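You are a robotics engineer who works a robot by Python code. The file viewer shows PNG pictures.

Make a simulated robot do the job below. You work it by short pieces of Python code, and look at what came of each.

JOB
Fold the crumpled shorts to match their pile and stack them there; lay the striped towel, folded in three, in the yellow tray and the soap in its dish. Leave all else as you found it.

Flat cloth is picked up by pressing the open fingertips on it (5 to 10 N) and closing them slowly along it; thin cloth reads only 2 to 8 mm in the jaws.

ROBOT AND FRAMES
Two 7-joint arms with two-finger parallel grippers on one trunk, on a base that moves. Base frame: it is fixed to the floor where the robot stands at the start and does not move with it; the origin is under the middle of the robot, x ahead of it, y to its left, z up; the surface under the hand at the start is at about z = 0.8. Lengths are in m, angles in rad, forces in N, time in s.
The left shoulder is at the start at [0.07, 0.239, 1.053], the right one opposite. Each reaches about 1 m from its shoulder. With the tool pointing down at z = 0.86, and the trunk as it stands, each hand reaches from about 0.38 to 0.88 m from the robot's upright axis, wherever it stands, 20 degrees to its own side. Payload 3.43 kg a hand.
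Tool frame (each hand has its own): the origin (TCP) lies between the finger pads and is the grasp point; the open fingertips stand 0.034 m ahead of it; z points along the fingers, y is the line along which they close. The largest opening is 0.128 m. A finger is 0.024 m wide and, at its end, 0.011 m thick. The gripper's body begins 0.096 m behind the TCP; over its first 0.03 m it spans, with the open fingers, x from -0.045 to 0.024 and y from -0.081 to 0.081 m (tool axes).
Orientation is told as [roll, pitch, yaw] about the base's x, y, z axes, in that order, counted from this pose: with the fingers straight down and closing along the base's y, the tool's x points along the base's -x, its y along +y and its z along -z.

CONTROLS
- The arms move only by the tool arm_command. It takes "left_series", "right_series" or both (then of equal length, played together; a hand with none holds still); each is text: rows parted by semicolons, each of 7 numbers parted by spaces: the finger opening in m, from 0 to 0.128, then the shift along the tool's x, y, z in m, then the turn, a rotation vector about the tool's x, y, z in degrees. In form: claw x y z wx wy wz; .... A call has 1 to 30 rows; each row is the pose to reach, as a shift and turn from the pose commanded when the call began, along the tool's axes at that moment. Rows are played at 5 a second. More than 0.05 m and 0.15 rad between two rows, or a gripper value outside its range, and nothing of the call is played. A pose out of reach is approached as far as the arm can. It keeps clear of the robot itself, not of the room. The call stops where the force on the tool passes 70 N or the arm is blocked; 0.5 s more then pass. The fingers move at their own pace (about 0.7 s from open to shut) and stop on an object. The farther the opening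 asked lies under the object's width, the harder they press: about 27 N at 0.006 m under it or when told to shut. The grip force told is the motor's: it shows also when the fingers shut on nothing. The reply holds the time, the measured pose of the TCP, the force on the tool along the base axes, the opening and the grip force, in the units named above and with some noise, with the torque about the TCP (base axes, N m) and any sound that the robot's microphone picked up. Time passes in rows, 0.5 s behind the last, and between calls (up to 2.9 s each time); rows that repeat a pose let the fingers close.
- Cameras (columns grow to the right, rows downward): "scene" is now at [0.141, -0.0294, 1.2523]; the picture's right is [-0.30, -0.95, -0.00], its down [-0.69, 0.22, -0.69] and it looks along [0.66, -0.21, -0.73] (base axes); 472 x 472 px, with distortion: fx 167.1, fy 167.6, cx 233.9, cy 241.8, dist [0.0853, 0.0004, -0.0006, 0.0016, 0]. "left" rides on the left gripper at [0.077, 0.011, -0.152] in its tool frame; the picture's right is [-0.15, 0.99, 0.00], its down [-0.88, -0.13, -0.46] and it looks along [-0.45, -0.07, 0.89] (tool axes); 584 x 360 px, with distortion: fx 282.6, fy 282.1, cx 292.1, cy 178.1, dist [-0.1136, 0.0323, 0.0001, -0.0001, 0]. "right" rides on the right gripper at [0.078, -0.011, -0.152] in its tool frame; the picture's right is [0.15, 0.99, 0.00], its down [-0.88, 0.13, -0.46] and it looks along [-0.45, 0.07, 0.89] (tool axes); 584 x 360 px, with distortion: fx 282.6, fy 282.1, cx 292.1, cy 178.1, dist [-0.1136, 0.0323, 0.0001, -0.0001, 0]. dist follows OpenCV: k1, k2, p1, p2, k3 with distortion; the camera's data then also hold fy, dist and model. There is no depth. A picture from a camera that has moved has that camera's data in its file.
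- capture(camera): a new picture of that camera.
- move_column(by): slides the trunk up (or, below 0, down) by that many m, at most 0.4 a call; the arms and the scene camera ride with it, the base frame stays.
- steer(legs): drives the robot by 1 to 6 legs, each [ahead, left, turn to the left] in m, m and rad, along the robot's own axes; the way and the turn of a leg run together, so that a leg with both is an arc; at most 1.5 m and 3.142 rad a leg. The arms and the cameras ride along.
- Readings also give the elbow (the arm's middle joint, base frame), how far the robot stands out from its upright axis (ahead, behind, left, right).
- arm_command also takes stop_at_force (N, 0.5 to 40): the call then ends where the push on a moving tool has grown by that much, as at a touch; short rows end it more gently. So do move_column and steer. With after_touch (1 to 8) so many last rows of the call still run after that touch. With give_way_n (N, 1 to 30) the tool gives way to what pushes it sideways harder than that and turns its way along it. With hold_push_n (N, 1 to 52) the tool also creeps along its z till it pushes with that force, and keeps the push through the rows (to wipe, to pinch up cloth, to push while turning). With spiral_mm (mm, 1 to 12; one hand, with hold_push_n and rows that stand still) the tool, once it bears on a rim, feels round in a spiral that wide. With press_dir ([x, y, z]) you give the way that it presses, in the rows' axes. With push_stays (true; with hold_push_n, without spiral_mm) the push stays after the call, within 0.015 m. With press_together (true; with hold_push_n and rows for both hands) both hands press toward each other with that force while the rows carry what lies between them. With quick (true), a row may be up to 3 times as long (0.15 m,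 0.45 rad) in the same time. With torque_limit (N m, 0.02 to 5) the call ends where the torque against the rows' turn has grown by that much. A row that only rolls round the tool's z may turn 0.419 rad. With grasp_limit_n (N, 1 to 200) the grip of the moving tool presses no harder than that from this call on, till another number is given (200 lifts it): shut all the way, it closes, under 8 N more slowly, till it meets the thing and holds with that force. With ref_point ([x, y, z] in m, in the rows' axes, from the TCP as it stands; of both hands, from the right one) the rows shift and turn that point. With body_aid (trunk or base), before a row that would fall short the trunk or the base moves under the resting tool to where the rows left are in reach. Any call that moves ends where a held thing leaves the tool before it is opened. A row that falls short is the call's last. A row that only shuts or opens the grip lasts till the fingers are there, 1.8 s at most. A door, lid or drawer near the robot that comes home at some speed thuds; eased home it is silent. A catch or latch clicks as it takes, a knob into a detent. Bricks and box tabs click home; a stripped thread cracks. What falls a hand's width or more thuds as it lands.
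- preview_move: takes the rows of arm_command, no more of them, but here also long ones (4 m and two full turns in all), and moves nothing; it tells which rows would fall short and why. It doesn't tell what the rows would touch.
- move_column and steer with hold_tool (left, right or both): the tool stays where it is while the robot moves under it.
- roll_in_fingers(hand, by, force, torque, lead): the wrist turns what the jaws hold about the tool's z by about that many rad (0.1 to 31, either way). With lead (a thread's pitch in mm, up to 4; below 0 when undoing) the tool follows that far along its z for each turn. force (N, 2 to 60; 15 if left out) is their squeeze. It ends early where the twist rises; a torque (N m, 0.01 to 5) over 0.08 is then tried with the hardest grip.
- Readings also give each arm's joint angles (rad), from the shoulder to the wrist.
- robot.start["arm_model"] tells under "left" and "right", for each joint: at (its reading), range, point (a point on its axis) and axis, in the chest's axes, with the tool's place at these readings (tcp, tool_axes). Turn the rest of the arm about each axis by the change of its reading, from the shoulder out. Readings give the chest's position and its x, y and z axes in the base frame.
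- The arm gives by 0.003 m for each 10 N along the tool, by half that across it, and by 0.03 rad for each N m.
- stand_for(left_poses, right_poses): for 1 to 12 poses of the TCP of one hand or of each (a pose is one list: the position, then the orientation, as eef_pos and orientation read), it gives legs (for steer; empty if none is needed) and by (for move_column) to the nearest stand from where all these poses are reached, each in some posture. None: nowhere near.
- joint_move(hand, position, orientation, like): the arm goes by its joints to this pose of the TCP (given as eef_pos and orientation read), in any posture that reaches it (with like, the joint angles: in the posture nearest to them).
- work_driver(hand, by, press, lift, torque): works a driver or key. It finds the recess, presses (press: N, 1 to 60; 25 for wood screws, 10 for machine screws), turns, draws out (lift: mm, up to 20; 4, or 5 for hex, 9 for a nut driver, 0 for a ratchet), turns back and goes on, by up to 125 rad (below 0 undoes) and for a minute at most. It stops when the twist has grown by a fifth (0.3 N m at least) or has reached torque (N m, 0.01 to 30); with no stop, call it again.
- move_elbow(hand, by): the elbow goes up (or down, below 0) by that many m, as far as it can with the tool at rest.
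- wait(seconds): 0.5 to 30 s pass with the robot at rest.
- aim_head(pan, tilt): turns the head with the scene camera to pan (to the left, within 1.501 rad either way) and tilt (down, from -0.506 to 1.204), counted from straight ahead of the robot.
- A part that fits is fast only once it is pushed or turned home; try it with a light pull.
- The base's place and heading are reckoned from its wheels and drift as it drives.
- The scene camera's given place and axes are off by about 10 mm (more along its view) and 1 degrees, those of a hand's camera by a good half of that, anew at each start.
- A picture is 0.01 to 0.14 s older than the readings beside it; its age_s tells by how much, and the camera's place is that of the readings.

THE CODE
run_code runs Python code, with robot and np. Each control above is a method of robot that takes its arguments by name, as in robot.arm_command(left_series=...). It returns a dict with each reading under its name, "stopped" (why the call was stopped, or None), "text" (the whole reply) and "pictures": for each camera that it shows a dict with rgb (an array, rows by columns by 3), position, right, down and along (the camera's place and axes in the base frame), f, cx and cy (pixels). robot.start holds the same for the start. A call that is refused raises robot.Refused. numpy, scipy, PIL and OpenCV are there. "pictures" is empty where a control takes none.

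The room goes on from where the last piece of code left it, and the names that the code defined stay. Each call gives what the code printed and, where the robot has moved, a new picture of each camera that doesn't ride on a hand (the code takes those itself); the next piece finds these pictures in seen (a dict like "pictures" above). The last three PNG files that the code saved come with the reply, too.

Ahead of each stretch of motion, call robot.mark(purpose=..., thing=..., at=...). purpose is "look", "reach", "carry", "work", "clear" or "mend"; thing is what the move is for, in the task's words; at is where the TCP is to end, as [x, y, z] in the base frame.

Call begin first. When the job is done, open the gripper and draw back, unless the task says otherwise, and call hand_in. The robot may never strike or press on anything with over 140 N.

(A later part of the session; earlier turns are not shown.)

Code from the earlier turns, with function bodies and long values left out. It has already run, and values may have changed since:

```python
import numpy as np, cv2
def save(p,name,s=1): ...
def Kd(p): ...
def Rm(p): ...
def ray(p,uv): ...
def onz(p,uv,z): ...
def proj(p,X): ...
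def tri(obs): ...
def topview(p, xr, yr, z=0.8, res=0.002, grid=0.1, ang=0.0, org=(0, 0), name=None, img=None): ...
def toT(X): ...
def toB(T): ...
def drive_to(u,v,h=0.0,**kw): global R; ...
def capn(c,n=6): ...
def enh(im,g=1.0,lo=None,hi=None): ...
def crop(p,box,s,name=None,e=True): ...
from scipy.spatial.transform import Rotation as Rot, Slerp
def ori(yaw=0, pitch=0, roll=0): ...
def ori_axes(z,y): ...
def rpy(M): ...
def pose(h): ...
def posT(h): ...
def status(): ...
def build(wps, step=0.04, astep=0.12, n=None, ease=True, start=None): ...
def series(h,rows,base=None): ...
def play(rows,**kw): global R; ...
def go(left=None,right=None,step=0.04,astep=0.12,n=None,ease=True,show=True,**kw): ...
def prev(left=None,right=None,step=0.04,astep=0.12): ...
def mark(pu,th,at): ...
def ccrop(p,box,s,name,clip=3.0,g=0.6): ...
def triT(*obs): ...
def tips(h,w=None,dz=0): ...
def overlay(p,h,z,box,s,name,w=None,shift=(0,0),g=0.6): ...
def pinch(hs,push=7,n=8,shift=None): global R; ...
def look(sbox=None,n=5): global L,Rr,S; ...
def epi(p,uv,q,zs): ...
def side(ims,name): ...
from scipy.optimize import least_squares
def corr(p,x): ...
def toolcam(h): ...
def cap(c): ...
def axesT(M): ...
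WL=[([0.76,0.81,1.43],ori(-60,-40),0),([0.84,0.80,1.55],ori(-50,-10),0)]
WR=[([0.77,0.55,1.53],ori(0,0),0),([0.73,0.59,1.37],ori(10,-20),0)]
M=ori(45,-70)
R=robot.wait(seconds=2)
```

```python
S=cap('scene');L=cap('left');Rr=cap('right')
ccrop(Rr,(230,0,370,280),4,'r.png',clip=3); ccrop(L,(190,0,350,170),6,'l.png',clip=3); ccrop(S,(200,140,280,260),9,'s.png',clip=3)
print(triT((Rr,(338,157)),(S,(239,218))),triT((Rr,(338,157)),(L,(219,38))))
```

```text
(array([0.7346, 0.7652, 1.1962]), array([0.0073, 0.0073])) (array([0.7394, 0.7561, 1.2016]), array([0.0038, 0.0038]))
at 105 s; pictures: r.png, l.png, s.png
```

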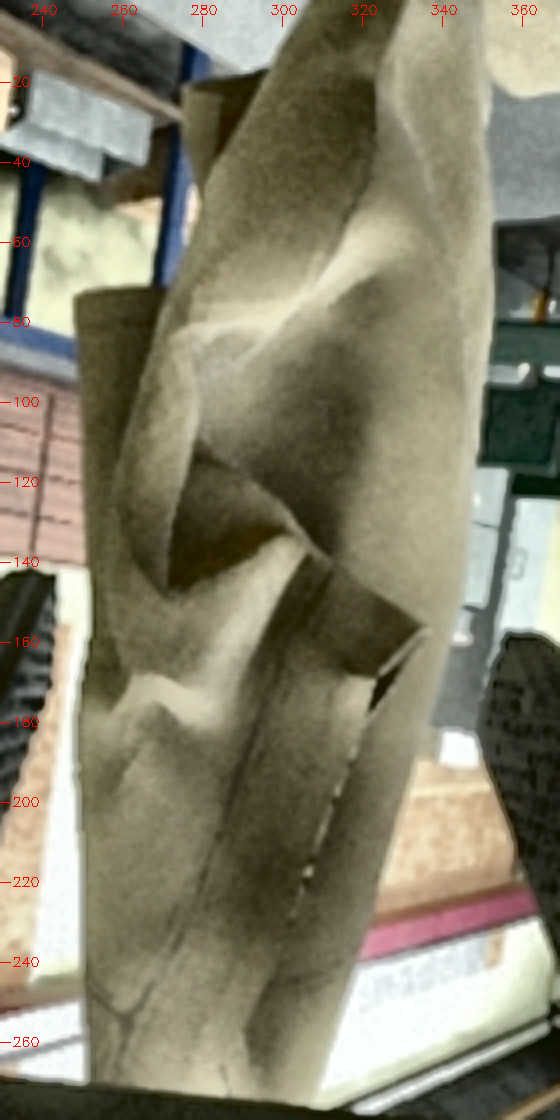

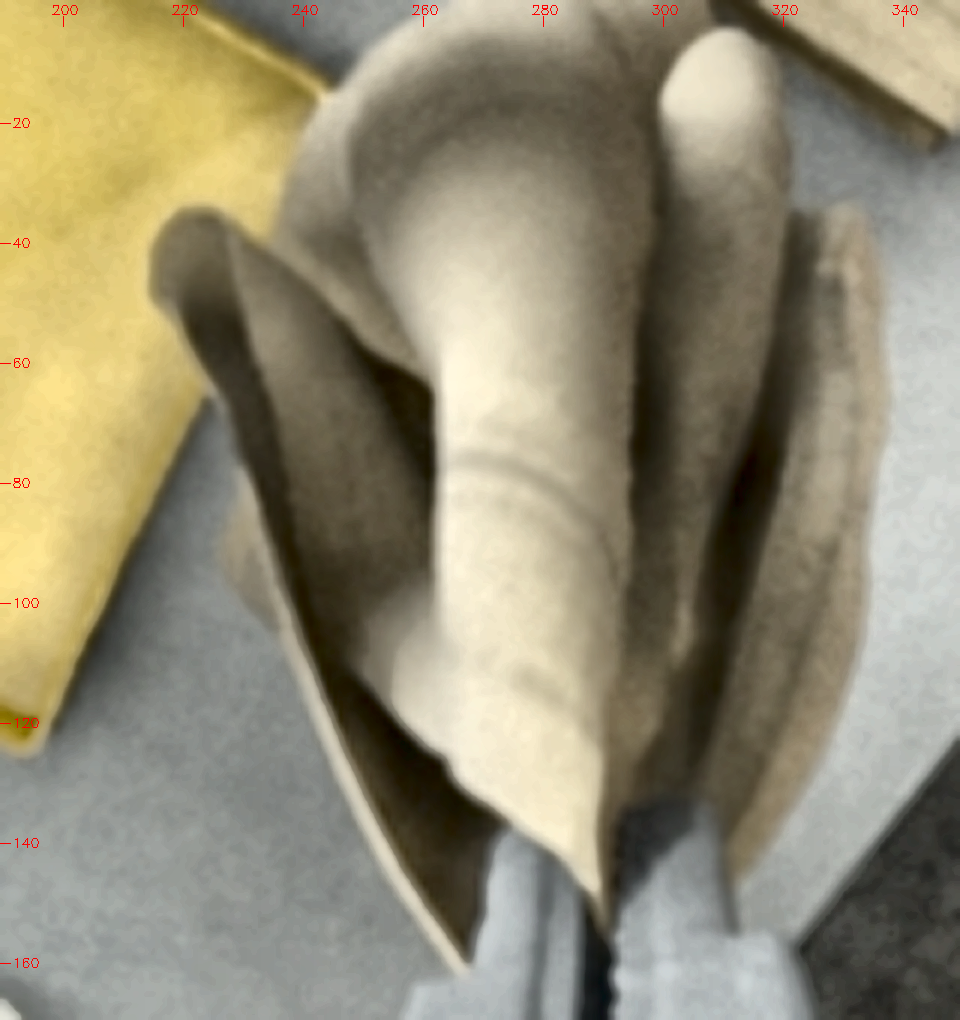

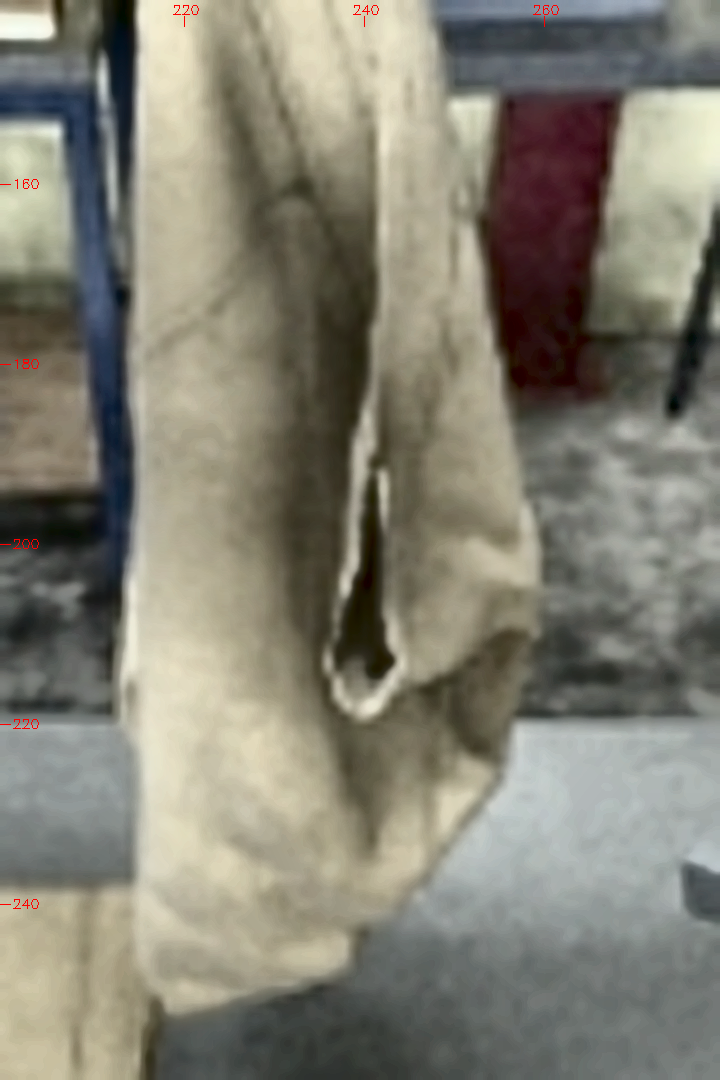

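```python
X0,_=tri([(Rr,(336,157)),(L,(221,38))]); print(toT(X0),_)
d=ray(Rr,(308,137))[0]
for t in np.arange(0.30,0.44,0.01):
    X=Rr['position']+d*t; dd=toT(X-X0)
    if np.linalg.norm(dd)<0.06: print(round(t,2),dd.round(3),round(np.linalg.norm(dd),3),proj(L,X)[0].round(0),proj(S,X)[0].round(0))
print(proj(S,X0))
c=toT(X0)+[0,0,0.012]
for yaw,pit in [(-20,-60),(-10,-60),(0,-60)]:
    M=ori(yaw,pit); A=axesT(M)
    print(yaw,pit); prev(right=[(c-A[:,2]*0.09,M,0.06),(c,M,0.06)])
```

```text
[0.7426 0.7575 1.2019] [0.0033 0.0033]
0.32 [ 0.002 -0.052 -0.019] 0.055 [211.  62.] [256. 217.]
0.33 [ 0.009 -0.044 -0.019] 0.049 [216.  60.] [253. 216.]
0.34 [ 0.015 -0.037 -0.02 ] 0.044 [221.  58.] [251. 215.]
0.35 [ 0.021 -0.029 -0.02 ] 0.041 [227.  56.] [249. 214.]
0.36 [ 0.028 -0.021 -0.02 ] 0.041 [232.  54.] [247. 213.]
0.37 [ 0.034 -0.014 -0.021] 0.042 [237.  52.] [245. 212.]
0.38 [ 0.041 -0.006 -0.021] 0.046 [243.  50.] [243. 211.]
0.39 [ 0.047  0.002 -0.022] 0.052 [248.  47.] [241. 210.]
0.4 [ 0.053  0.009 -0.022] 0.059 [254.  45.] [239. 209.]
[[241.8678 213.4759]]
-20 -60
rows 13 right hand would fall short: row 2, 3, 4, 5, 6, 7, 8, 9, 10, 11, 12, 13 (row 2: joint 4, 5 at its end (1 is at the shoulder); short by 0.019 m and 0.052 rad; another posture of the arm reaches the last pose; with body_aid the robot looks for a place from which the rows are in reach)
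-10 -60
rows 12 right hand would fall short: row 2, 3, 4, 5, 6, 7, 8, 9, 10, 11, 12 (row 2: joint 4, 5 at its end (1 is at the shoulder); short by 0.017 m and 0.052 rad; another posture of the arm reaches the last pose; with body_aid the robot looks for a place from which the rows are in reach)
0 -60
rows 10 right hand would fall short: row 2, 3, 4, 5, 6, 7, 8, 9, 10 (row 2: joint 4, 5 at its end (1 is at the shoulder); short by 0.02 m and 0.052 rad; another posture of the arm reaches the last pose; with body_aid the robot looks for a place from which the rows are in reach)
at 106 s; pictures: scene
```

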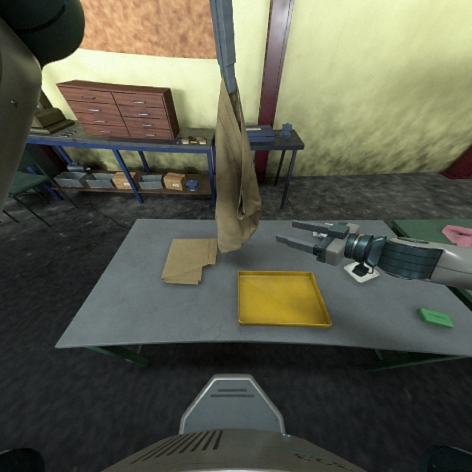

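```python
AM=robot.start['arm_model']
def chest(): return np.array(R['chest position']),np.array(R['chest axes']).T
def fk(h,q,ch=None,allp=False):
    m=AM[h]; Rr_=np.eye(3); t=np.zeros(3); pts=[]
    for i in range(7):
        a=np.array(m['axis'][i]); a/=np.linalg.norm(a); p=np.array(m['point'][i])
        pts.append(Rr_@p+t)
        Ri=Rot.from_rotvec(a*(q[i]-m['at'][i])).as_matrix()
        t=t+Rr_@(p-Ri@p); Rr_=Rr_@Ri
    cp,cR=chest() if ch is None else ch
    pos=cp+cR@(Rr_@np.array(m['tcp'])+t); M=cR@Rr_@np.array(m['tool_axes']).T
    if allp: return pos,M,cp+np.array(pts)@cR.T
    return pos,M
for h in ('left','right'):
    p,M=fk(h,R[h+'_joint angles']); print(h,p-pose(h)[0],Rot.from_matrix(M.T@pose(h)[1]).magnitude())
def ik(h,pT,M,q0,ch=None,w=0.01):
    lo,hi=np.array(AM[h]['range']).T; q0=np.clip(q0,lo+0.03,hi-0.03); pB=toB(pT)
    def f(q):
        p,N=fk(h,q,ch); return np.r_[(p-pB)*10,Rot.from_matrix(N.T@M).as_rotvec()*2,(q-q0)*w]
    s=least_squares(f,q0,bounds=(lo+0.02,hi-0.02)); return s.x,np.linalg.norm(s.fun[:3])/10,np.linalg.norm(s.fun[3:6])/2
q=np.array(R['right_joint angles']); qf=q+np.array([0,0,0,0,np.pi,-2*q[5],np.pi])
Mg=ori(-10,-60); A=axesT(Mg); pre=c-A[:,2]*0.12
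q1,e1,e2=ik('right',pre,Mg,qf); print(pre,q1,e1,e2, ik('right',c,Mg,q1))
for s in np.linspace(0,1,9):
    p,M,pts=fk('right',q+(q1-q)*s,allp=True); print(toT(p+M[:,2]*0.034).round(3),'elbow',toT(pts[3]).round(2),'wrist',toT(pts[5]).round(2))
```

```text
left [-0.0038  0.003   0.003 ] 0.004314349648960126
right [-0.0028  0.0017  0.0027] 0.004389364245870125
[0.6403 0.7756 1.2739] [ 1.8559  0.0916 -1.8488  2.3533  0.8985 -1.9871  2.372 ] 1.253224059236615e-05 0.0001043482017300963 (array([ 1.7943,  0.1883, -2.024 ,  2.1261,  0.668 , -1.7163,  2.2206]), np.float64(1.8827842786717612e-06), np.float64(9.650737026204035e-06))
[0.671 0.615 1.211] elbow [0.33 0.15 1.36] wrist [0.49 0.44 1.3 ]
[0.6   0.734 1.258] elbow [0.39 0.17 1.36] wrist [0.51 0.49 1.32]
[0.554 0.802 1.352] elbow [0.44 0.21 1.37] wrist [0.52 0.53 1.33]
[0.563 0.835 1.441] elbow [0.49 0.25 1.38] wrist [0.53 0.59 1.34]
[0.618 0.857 1.481] elbow [0.54 0.3  1.4 ] wrist [0.52 0.64 1.36]
[0.683 0.877 1.455] elbow [0.57 0.36 1.43] wrist [0.51 0.68 1.37]
[0.72  0.879 1.377] elbow [0.59 0.41 1.46] wrist [0.49 0.73 1.38]
[0.712 0.842 1.294] elbow [0.6  0.48 1.49] wrist [0.47 0.77 1.39]
[0.669 0.77  1.257] elbow [0.6  0.54 1.51] wrist [0.44 0.81 1.39]
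at 106 s; pictures: none, as the robot has not moved
```

```python
def alongu(p,uv,us):
    o=toT(p['position']); d=toT(ray(p,uv)[0]); return [ (o+d*(u-o[0])/d[0]).round(3) for u in us]
S=capn('scene',4);L=cap('left');Rr=cap('right')
print(alongu(S,(220,251),[0.75,0.8,0.85,0.9]))
for X in alongu(S,(220,251),[0.75,0.8,0.85,0.9]): print(proj(L,toB(X)),proj(Rr,toB(X)))
print('centre seam right layer',triT((Rr,(260,256)),(S,(252,163))))
print('left layer seam',alongu(S,(233,160),[0.76,0.78,0.8,0.82]))
ccrop(S,(190,60,290,260),5.5,'s.png',clip=3); save(Rr,'r.png',2)
```

```text
[array([0.75 , 0.853, 0.969]), array([0.8  , 0.86 , 0.905]), array([0.85 , 0.867, 0.841]), array([0.9  , 0.874, 0.777])]
[[261.8167 -22.8176]] [[385.7993   8.5343]]
[[283.4725 -13.5845]] [[364.115  -21.2582]]
[[301.3251  -5.8097]] [[345.5705 -46.2401]]
[[316.2614   0.8188]] [[329.6211 -67.5356]]
centre seam right layer (array([0.8158, 0.7254, 1.3515]), array([0.0039, 0.0039]))
left layer seam [array([0.76 , 0.789, 1.382]), array([0.78 , 0.789, 1.374]), array([0.8  , 0.789, 1.365]), array([0.82 , 0.79 , 1.356])]
at 106 s; pictures: s.png, r.png
```

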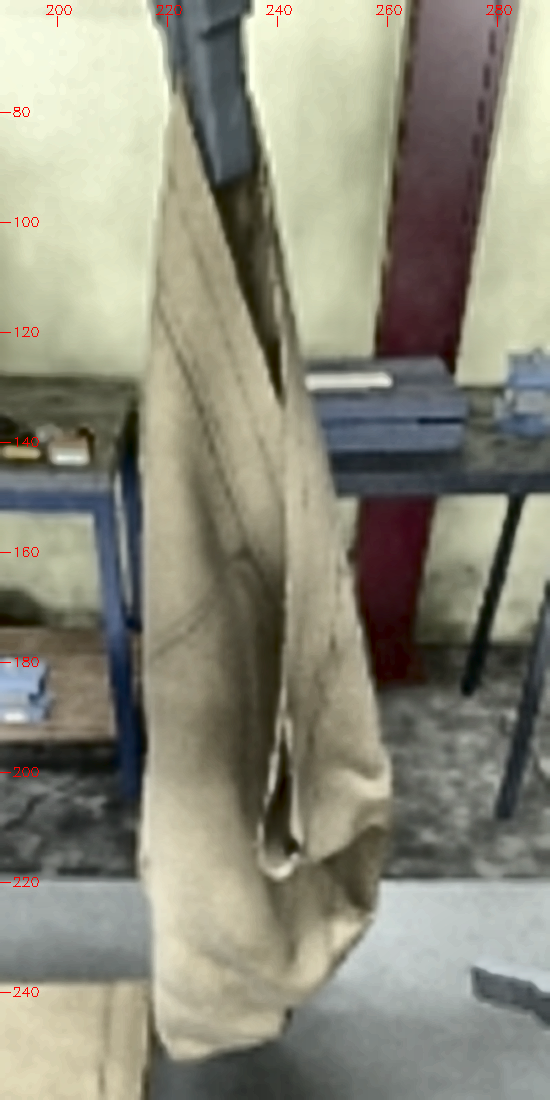

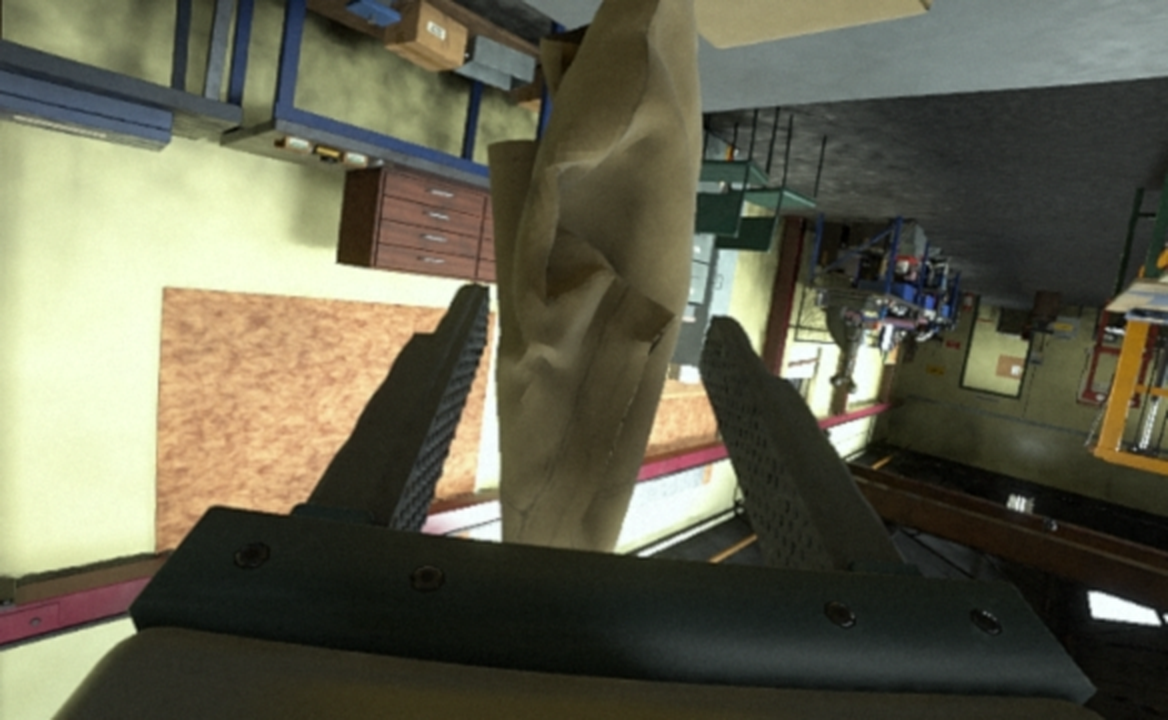

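```python
print(triT((L,(240,105)),(S,(242,165))))
cc=np.array([0.785,0.76,1.365])
q=np.array(R['right_joint angles']); qf=q+np.array([0,0,0,0,np.pi,-2*q[5],np.pi])
Mi=ori(38,-72); pi_=np.array([0.66,0.63,1.33])
q1,e1,e2=ik('right',pi_,Mi,qf); print(q1,e1,e2)
for s in np.linspace(0,1,9):
    p,M,pts=fk('right',q+(q1-q)*s,allp=True); print(toT(p+M[:,2]*0.034).round(3),'elbow',toT(pts[3]).round(2),'wrist',toT(pts[5]).round(2))
for yaw in (10,20):
    Mg=ori(yaw,-70); A=axesT(Mg)
    print(ik('right',cc-A[:,2]*0.1,Mg,q1),ik('right',cc,Mg,q1))
```

```text
(array([0.8072, 0.7488, 1.3527]), array([0.0131, 0.0131]))
[ 1.7471  1.1684 -1.7687  2.4933  0.4552 -0.6482  1.2675] 0.007988974574763727 0.03845054306479521
[0.671 0.615 1.211] elbow [0.33 0.15 1.36] wrist [0.49 0.44 1.3 ]
[0.631 0.656 1.222] elbow [0.34 0.15 1.37] wrist [0.49 0.44 1.32]
[0.6   0.689 1.259] elbow [0.34 0.15 1.37] wrist [0.5  0.45 1.33]
[0.59  0.708 1.309] elbow [0.35 0.15 1.38] wrist [0.5  0.46 1.34]
[0.601 0.712 1.356] elbow [0.36 0.16 1.39] wrist [0.5  0.46 1.35]
[0.629 0.703 1.386] elbow [0.37 0.16 1.4 ] wrist [0.5  0.47 1.37]
[0.664 0.687 1.39 ] elbow [0.37 0.16 1.41] wrist [0.5  0.47 1.38]
[0.689 0.668 1.366] elbow [0.38 0.16 1.42] wrist [0.5  0.48 1.39]
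[0.692 0.649 1.319] elbow [0.38 0.17 1.43] wrist [0.5  0.48 1.41]
(array([ 1.9288,  0.4716, -1.6723,  2.437 ,  0.6363, -1.6651,  1.818 ]), np.float64(6.035922119564243e-06), np.float64(5.615290479188361e-05)) (array([ 1.7875,  0.4646, -1.6905,  2.1794,  0.4878, -1.4774,  1.6729]), np.float64(3.900494631313055e-06), np.float64(4.3856897559765296e-05))
(array([ 1.9086,  0.6405, -1.6698,  2.4612,  0.5846, -1.3987,  1.6602]), np.float64(4.5557182542246355e-06), np.float64(4.5120627097344066e-05)) (array([ 1.7781,  0.5616, -1.6868,  2.1937,  0.4731, -1.2466,  1.5667]), np.float64(3.090836690098058e-06), np.float64(3.411936531791256e-05))
at 106 s; pictures: none, as the robot has not moved
```

```python
Mi=ori(38,-70); pi_=np.array([0.69,0.645,1.345])
q1,e1,e2=ik('right',pi_,Mi,qf); print(q1,e1,e2)
mark('reach','centre of the shorts waistband',cc)
R=robot.joint_move(hand='right',position=[float(x) for x in toB(pi_)],orientation=[float(x) for x in rpy(Mi)],like=[float(x) for x in q1]); status()
Mg=ori(18,-70); A=axesT(Mg)
go(right=[(cc-A[:,2]*0.10+[0,-0.005,-0.005],Mg,0.09)],step=0.03,astep=0.1)
S=cap('scene');L=cap('left');Rr=cap('right')
ccrop(Rr,(180,0,420,280),4,'r.png',clip=3); ccrop(L,(100,0,350,200),5,'l.png',clip=3); ccrop(S,(200,100,300,230),8,'s.png',clip=3)
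```

```text
[ 1.6191  1.0829 -1.5426  2.4492  0.6059 -0.7849  1.1528] 2.4499957958984715e-06 2.762135057203088e-05
t 112.2 stopped None
left [0.8387 0.8003 1.5506] rpy [  0.2 -10.2 -49.9] w 0.0021 gf 26.7 F [-0.4 -0.5 -2. ] q [2.145, -0.01, -1.642, 0.569, 2.0, -1.827, -0.209] elb [0.55 0.99 1.63]
right [0.69   0.6448 1.3452] rpy [ -0.3 -69.9  38.4] w 0.0801 gf 0.1 F [-2.7  0.3  2.2] q [1.573, 1.082, -1.477, 2.461, 0.63, -0.812, 1.119] elb [0.41 0.19 1.41]
t 113.8 stopped None
left [0.8385 0.8007 1.551 ] rpy [  0.2 -10.2 -49.9] w 0.0021 gf 27.2 F [-0.4 -0.6 -1.7] q [2.145, -0.007, -1.642, 0.581, 2.0, -1.824, -0.202] elb [0.55 0.99 1.63]
right [0.6955 0.7263 1.395 ] rpy [  0.6 -70.   17.2] w 0.0889 gf 0.1 F [-2.6 -0.4  2.9] q [1.684, 0.611, -1.419, 2.482, 0.572, -1.592, 1.518] elb [0.55 0.33 1.45]
  >> right joints allow a turn about the tool's z of: [2.443, -5.585]
at 114 s; pictures: scene, r.png, l.png, s.png
```

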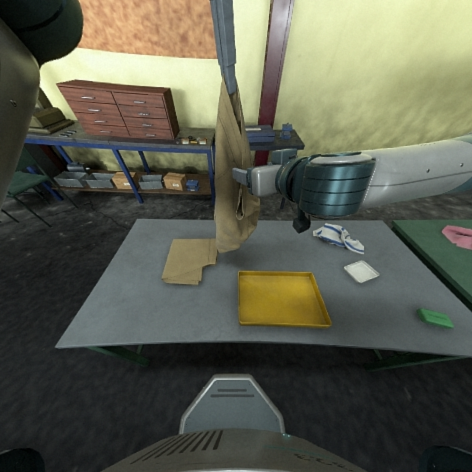

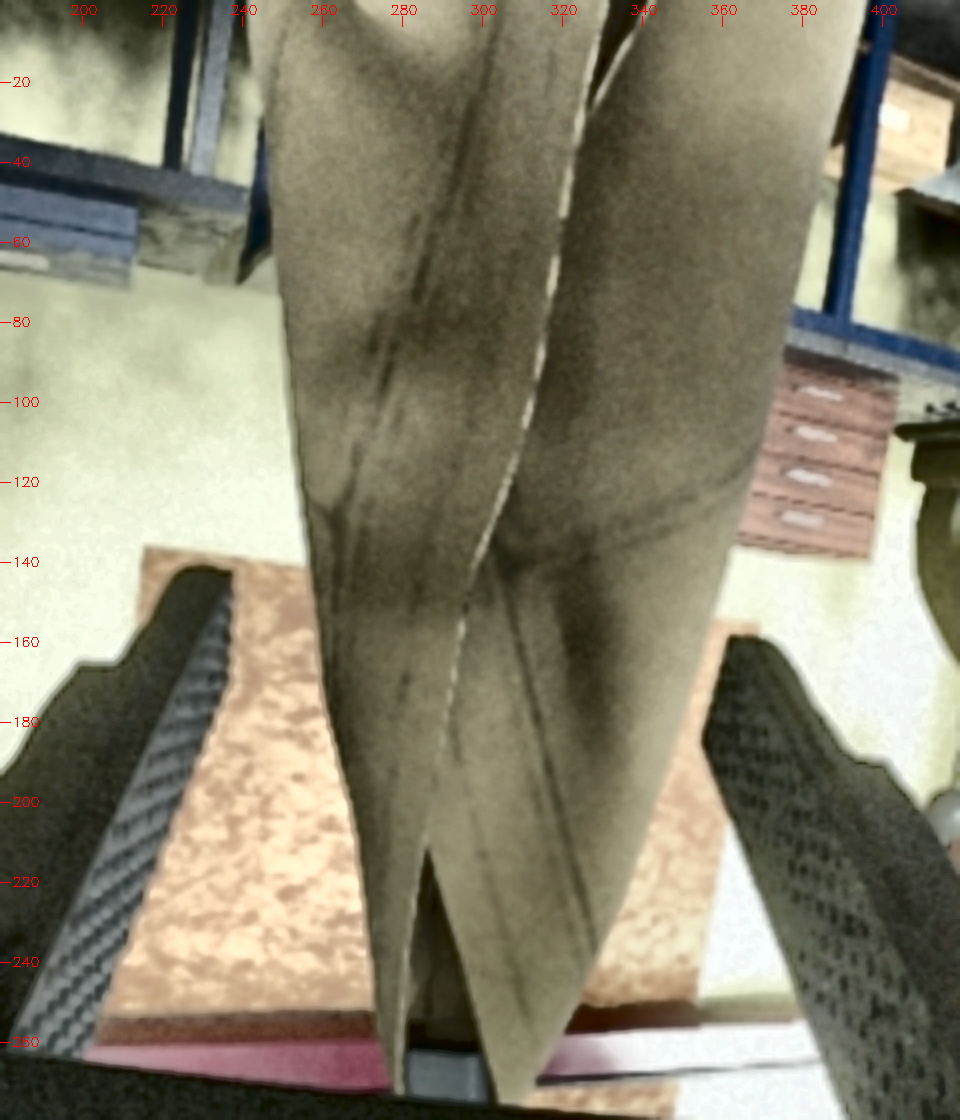

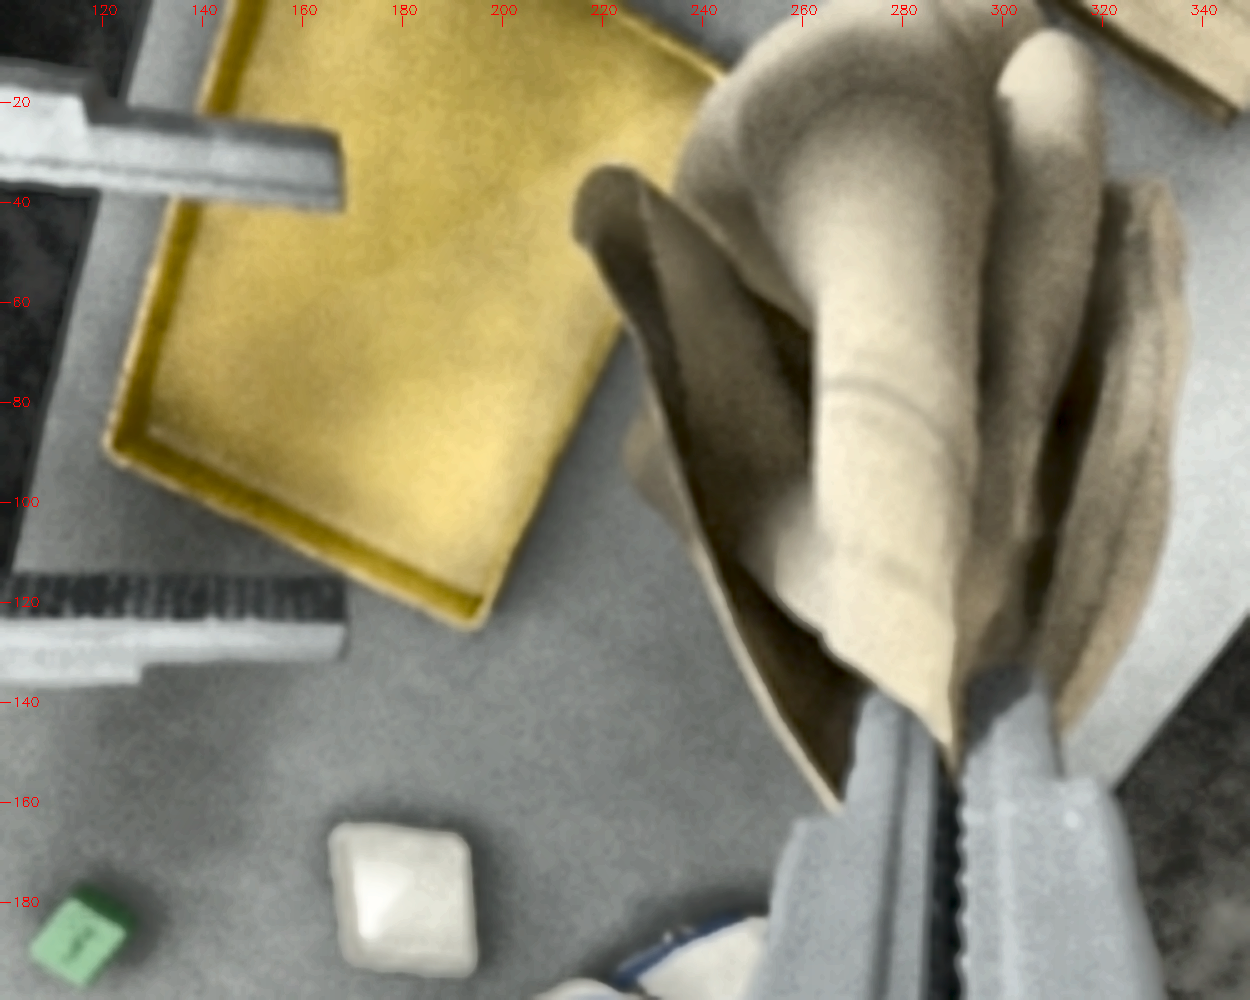

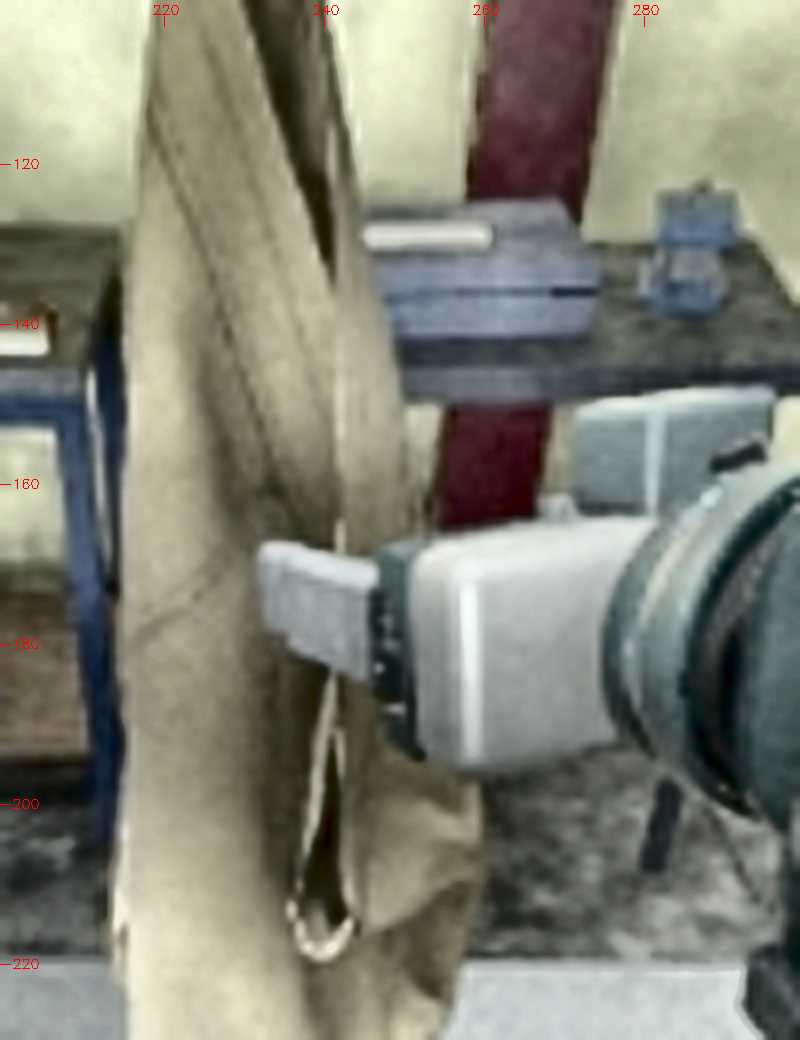

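```python
print('right seam',triT((Rr,(264,127)),(S,(252,163))))
print('left seam',triT((Rr,(306,140)),(S,(233,160))))
edgeL=np.array([(262,155),(252,137),(243,117),(237,100),(231,83),(226,68),(220,56)],float)
from scipy.interpolate import interp1d
eL=interp1d(np.linspace(0,1,len(edgeL)),edgeL,axis=0)(np.linspace(0,1,200))
for uv in [(325,30),(319,60),(313,100),(298,140),(292,175),(286,210)]:
    best=min((tri([(Rr,uv),(L,e)]) for e in eL),key=lambda t:t[1][0]); print(uv,toT(best[0]),best[1],proj(L,best[0]).round(0))
print(toT(tips('right').mean(1)), proj(L,tips('right').mean(1)))
```

```text
right seam (array([0.8059, 0.7286, 1.3558]), array([0.0018, 0.0018]))
left seam (array([0.8271, 0.7865, 1.3595]), array([0.0059, 0.0059]))
(325, 30) [0.758  0.7539 1.2727] [0.0028 0.0028] [[220.  54.]]
(319, 60) [0.7626 0.757  1.2957] [0. 0.] [[221.  58.]]
(313, 100) [0.7732 0.7606 1.3284] [0.0001 0.0001] [[225.  66.]]
(298, 140) [0.7894 0.7576 1.3654] [0. 0.] [[232.  85.]]
(292, 175) [0.7998 0.76   1.4007] [0.0001 0.0001] [[237.  99.]]
(286, 210) [0.8113 0.7628 1.44  ] [0. 0.] [[244. 118.]]
[[0.7412 0.6886 1.3832]
 [0.7106 0.7837 1.3836]] [[167.6997 119.8527]
 [167.9936  30.5018]]
at 114 s; pictures: none, as the robot has not moved
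```

```python
Mg=ori(2,-73); A=axesT(Mg); E=np.array([0.79,0.757,1.368])
t0=E+A[:,2]*(0.020-0.034); t1=E+A[:,2]*(0.036-0.034)
mark('reach','centre of the shorts waistband',t1)
go(right=[(E-A[:,2]*0.055,ori(5,-73),0.08),(t0,Mg,0.074)],step=0.02,astep=0.07)
Rr=cap('right');L=cap('left')
ccrop(Rr,(180,40,420,280),4,'r.png',clip=3); ccrop(L,(140,0,340,180),5,'l.png',clip=3)
```

```text
t 116.2 stopped None
left [0.8387 0.8013 1.5508] rpy [  0.2 -10.2 -49.9] w 0.0021 gf 27.2 F [-0.7 -0.4 -2. ] q [2.147, -0.009, -1.642, 0.574, 2.0, -1.826, -0.206] elb [0.55 0.99 1.63]
right [0.7771 0.7567 1.3718] rpy [  0.  -72.9   2. ] w 0.0749 gf 0.0 F [-2.4  0.6  2.2] q [1.637, 0.394, -1.518, 2.199, 0.391, -1.77, 1.602] elb [0.59 0.42 1.43]
  >> right joints allow a turn about the tool's z of: [2.793, -5.585]
at 116 s; pictures: scene, r.png, l.png
```

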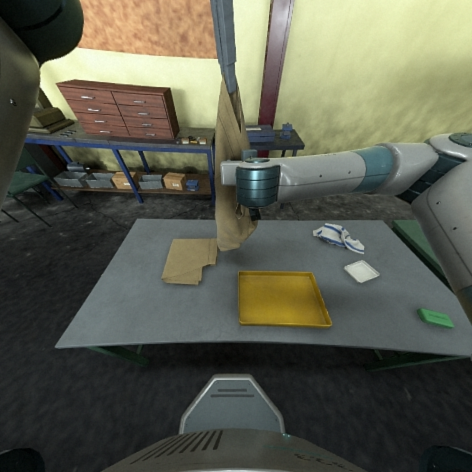

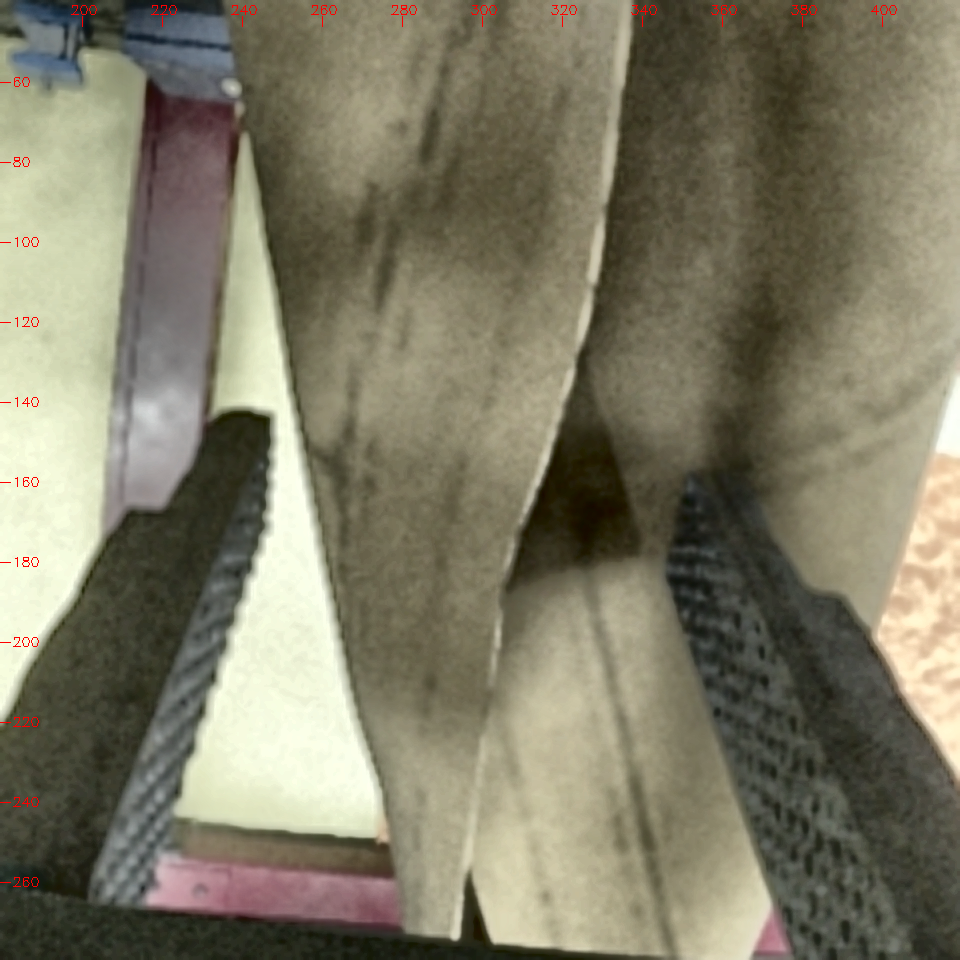

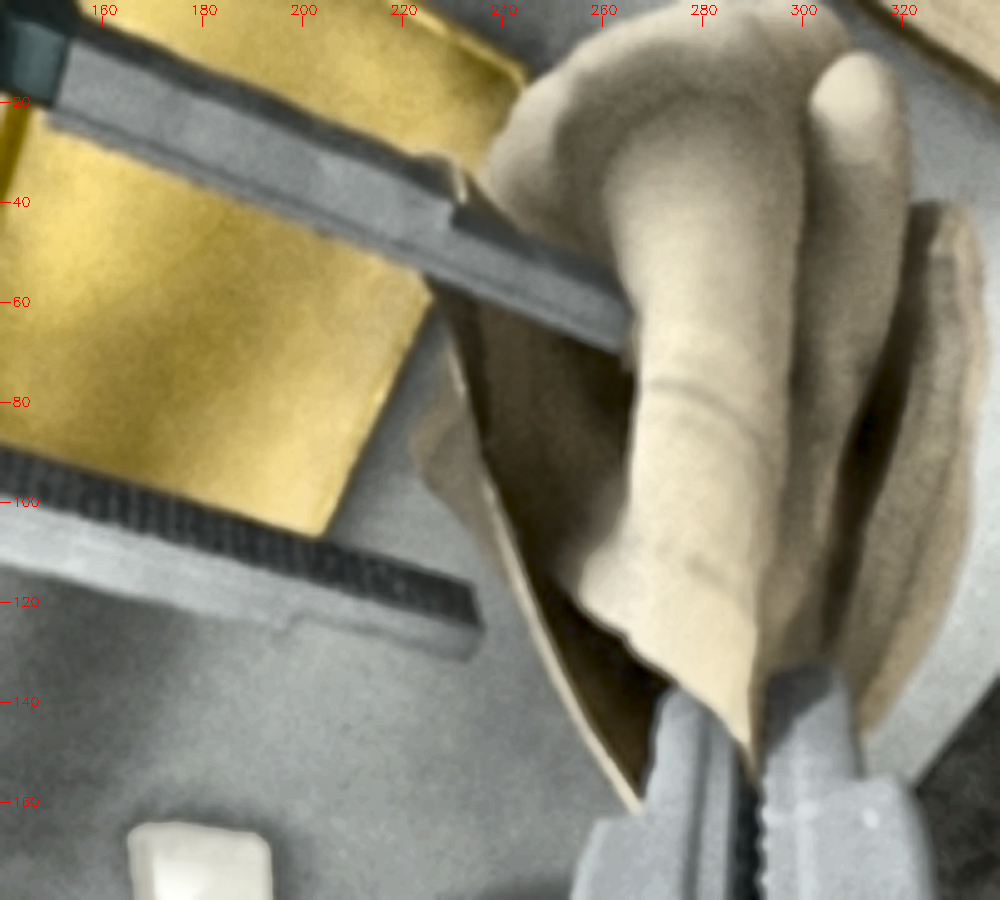

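```python
p0=posT('right'); A=axesT(pose('right')[1]); z=A[:,2]; M=pose('right')[1]
rows=[(toB(p0+z*d+A[:,1]*y),M,g) for d,y,g in [(-0.003,-0.002,0.062),(-0.002,-0.003,0.048),(0.005,-0.003,0.038),(0.012,-0.002,0.028),(0.018,-0.001,0.016),(0.02,0,0.0),(0.02,0,0.0)]]
play({'right':rows}); status()
Rr=cap('right');L=cap('left');S=cap('scene')
ccrop(Rr,(180,40,420,280),4,'r.png',clip=3); ccrop(L,(140,0,340,180),5,'l.png',clip=3)
```

```text
t 121.3 stopped None
left [0.8388 0.8011 1.5507] rpy [  0.2 -10.2 -49.9] w 0.0021 gf 27.0 F [-0.6 -0.4 -2.4] q [2.145, -0.009, -1.642, 0.576, 2.0, -1.826, -0.206] elb [0.55 0.99 1.63]
right [0.7964 0.7575 1.3654] rpy [  0.4 -73.    1.6] w 0.0021 gf 26.7 F [-2.6 -0.9  2.9] q [1.63, 0.398, -1.534, 2.147, 0.37, -1.712, 1.593] elb [0.59 0.41 1.43]
  >> right joints allow a turn about the tool's z of: [2.793, -5.585]
at 122 s; pictures: scene, r.png, l.png
```

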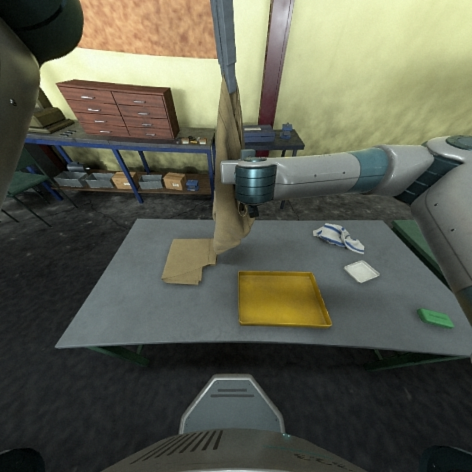

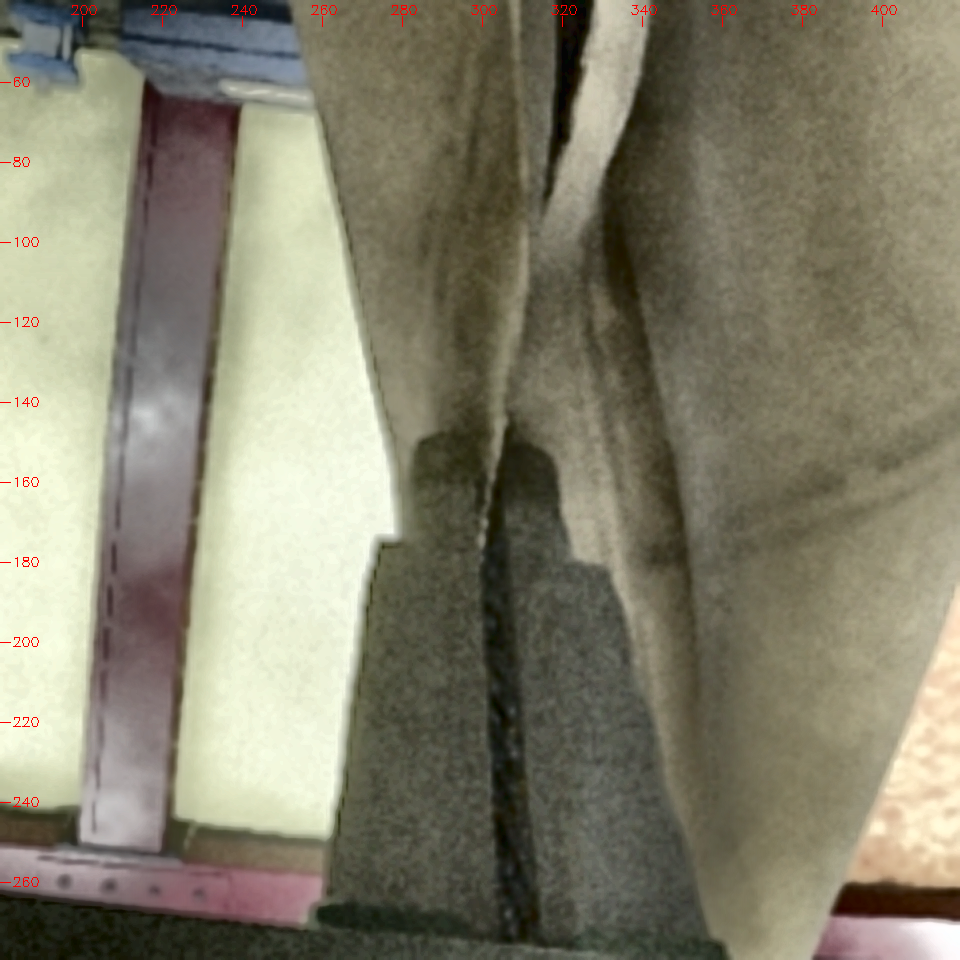

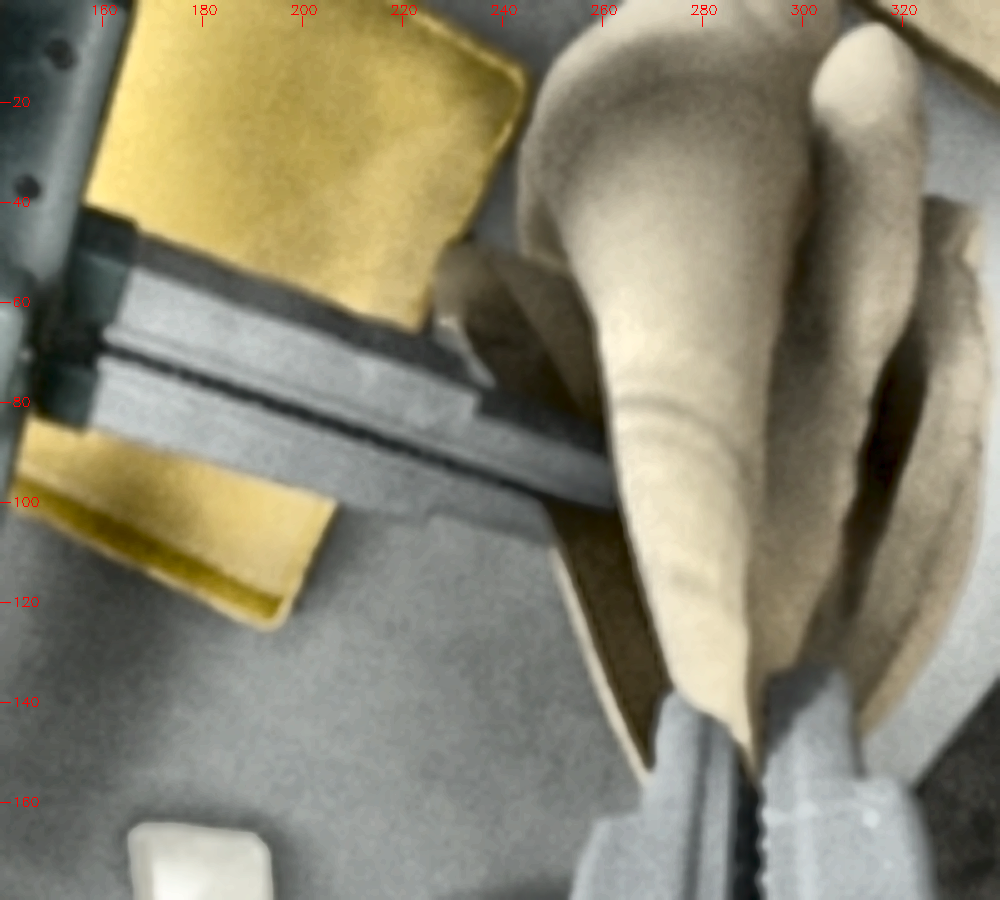

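```python
pL,ML=pose('left'); tipL=toT(pL+ML[:,2]*0.02)
Mn=ori(-68,0,58); pn=tipL-axesT(Mn)[:,2]*0.02+[0.02,-0.01,0.01]
p0=posT('right'); z=axesT(pose('right')[1])[:,2]
WL=[(None,None,0),(pn,Mn,0)]; WR=[(p0-z*0.005,None,0.06),(p0-z*0.085+[0.01,-0.03,-0.01],ori(16,-73),0.08)]
prev(left=WL,right=WR)
```

```text
rows 10 every row is in reach
at 124 s; pictures: scene
```

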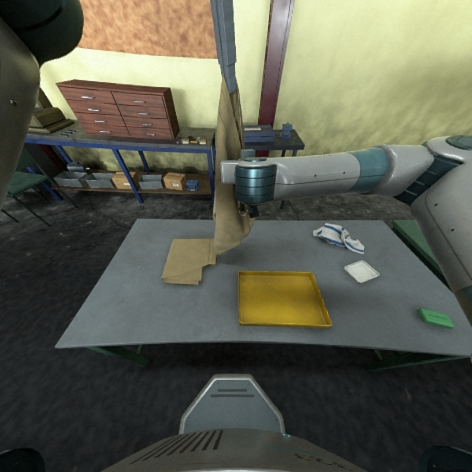

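```python
mark('mend','centre of the shorts waistband',WR[-1][0])
rows=build({'left':[WL[1]],'right':[WR[1]]},step=0.03,astep=0.09)
pr,Mr=pose('right'); pl,Ml=pose('left')
rows={'left':[(pl,Ml,0)]*2+rows['left'],'right':[(pr,Mr,0.03),(pr,Mr,0.06)]+[(a,b,0.08) for a,b,g in rows['right']]}
play(rows); status()
R=robot.wait(seconds=1.5)
Rr=cap('right');L=cap('left');S=cap('scene')
ccrop(Rr,(180,0,420,280),4,'r.png',clip=3); save(L,'l.png',2); ccrop(S,(170,40,310,260),5,'s.png',clip=3)
```

```text
t 128.5 stopped None
left [0.8435 0.783  1.5519] rpy [ 57.8  -0.  -67.8] w 0.0021 gf 27.0 F [-2.5  2.4 -0.7] q [2.339, 0.033, -1.927, 1.401, 1.37, -1.51, 0.093] elb [0.5  1.01 1.69]
right [0.725  0.7243 1.3803] rpy [ -0.1 -72.8  16.1] w 0.0801 gf 0.1 F [-2.2 -0.3  2.3] q [1.651, 0.613, -1.485, 2.424, 0.44, -1.548, 1.524] elb [0.55 0.33 1.44]
  >> left joints allow a turn about the tool's z of: [2.967, -2.967]
  >> right joints allow a turn about the tool's z of: [2.967, -5.585]
at 131 s; pictures: scene, r.png, l.png, s.png
```

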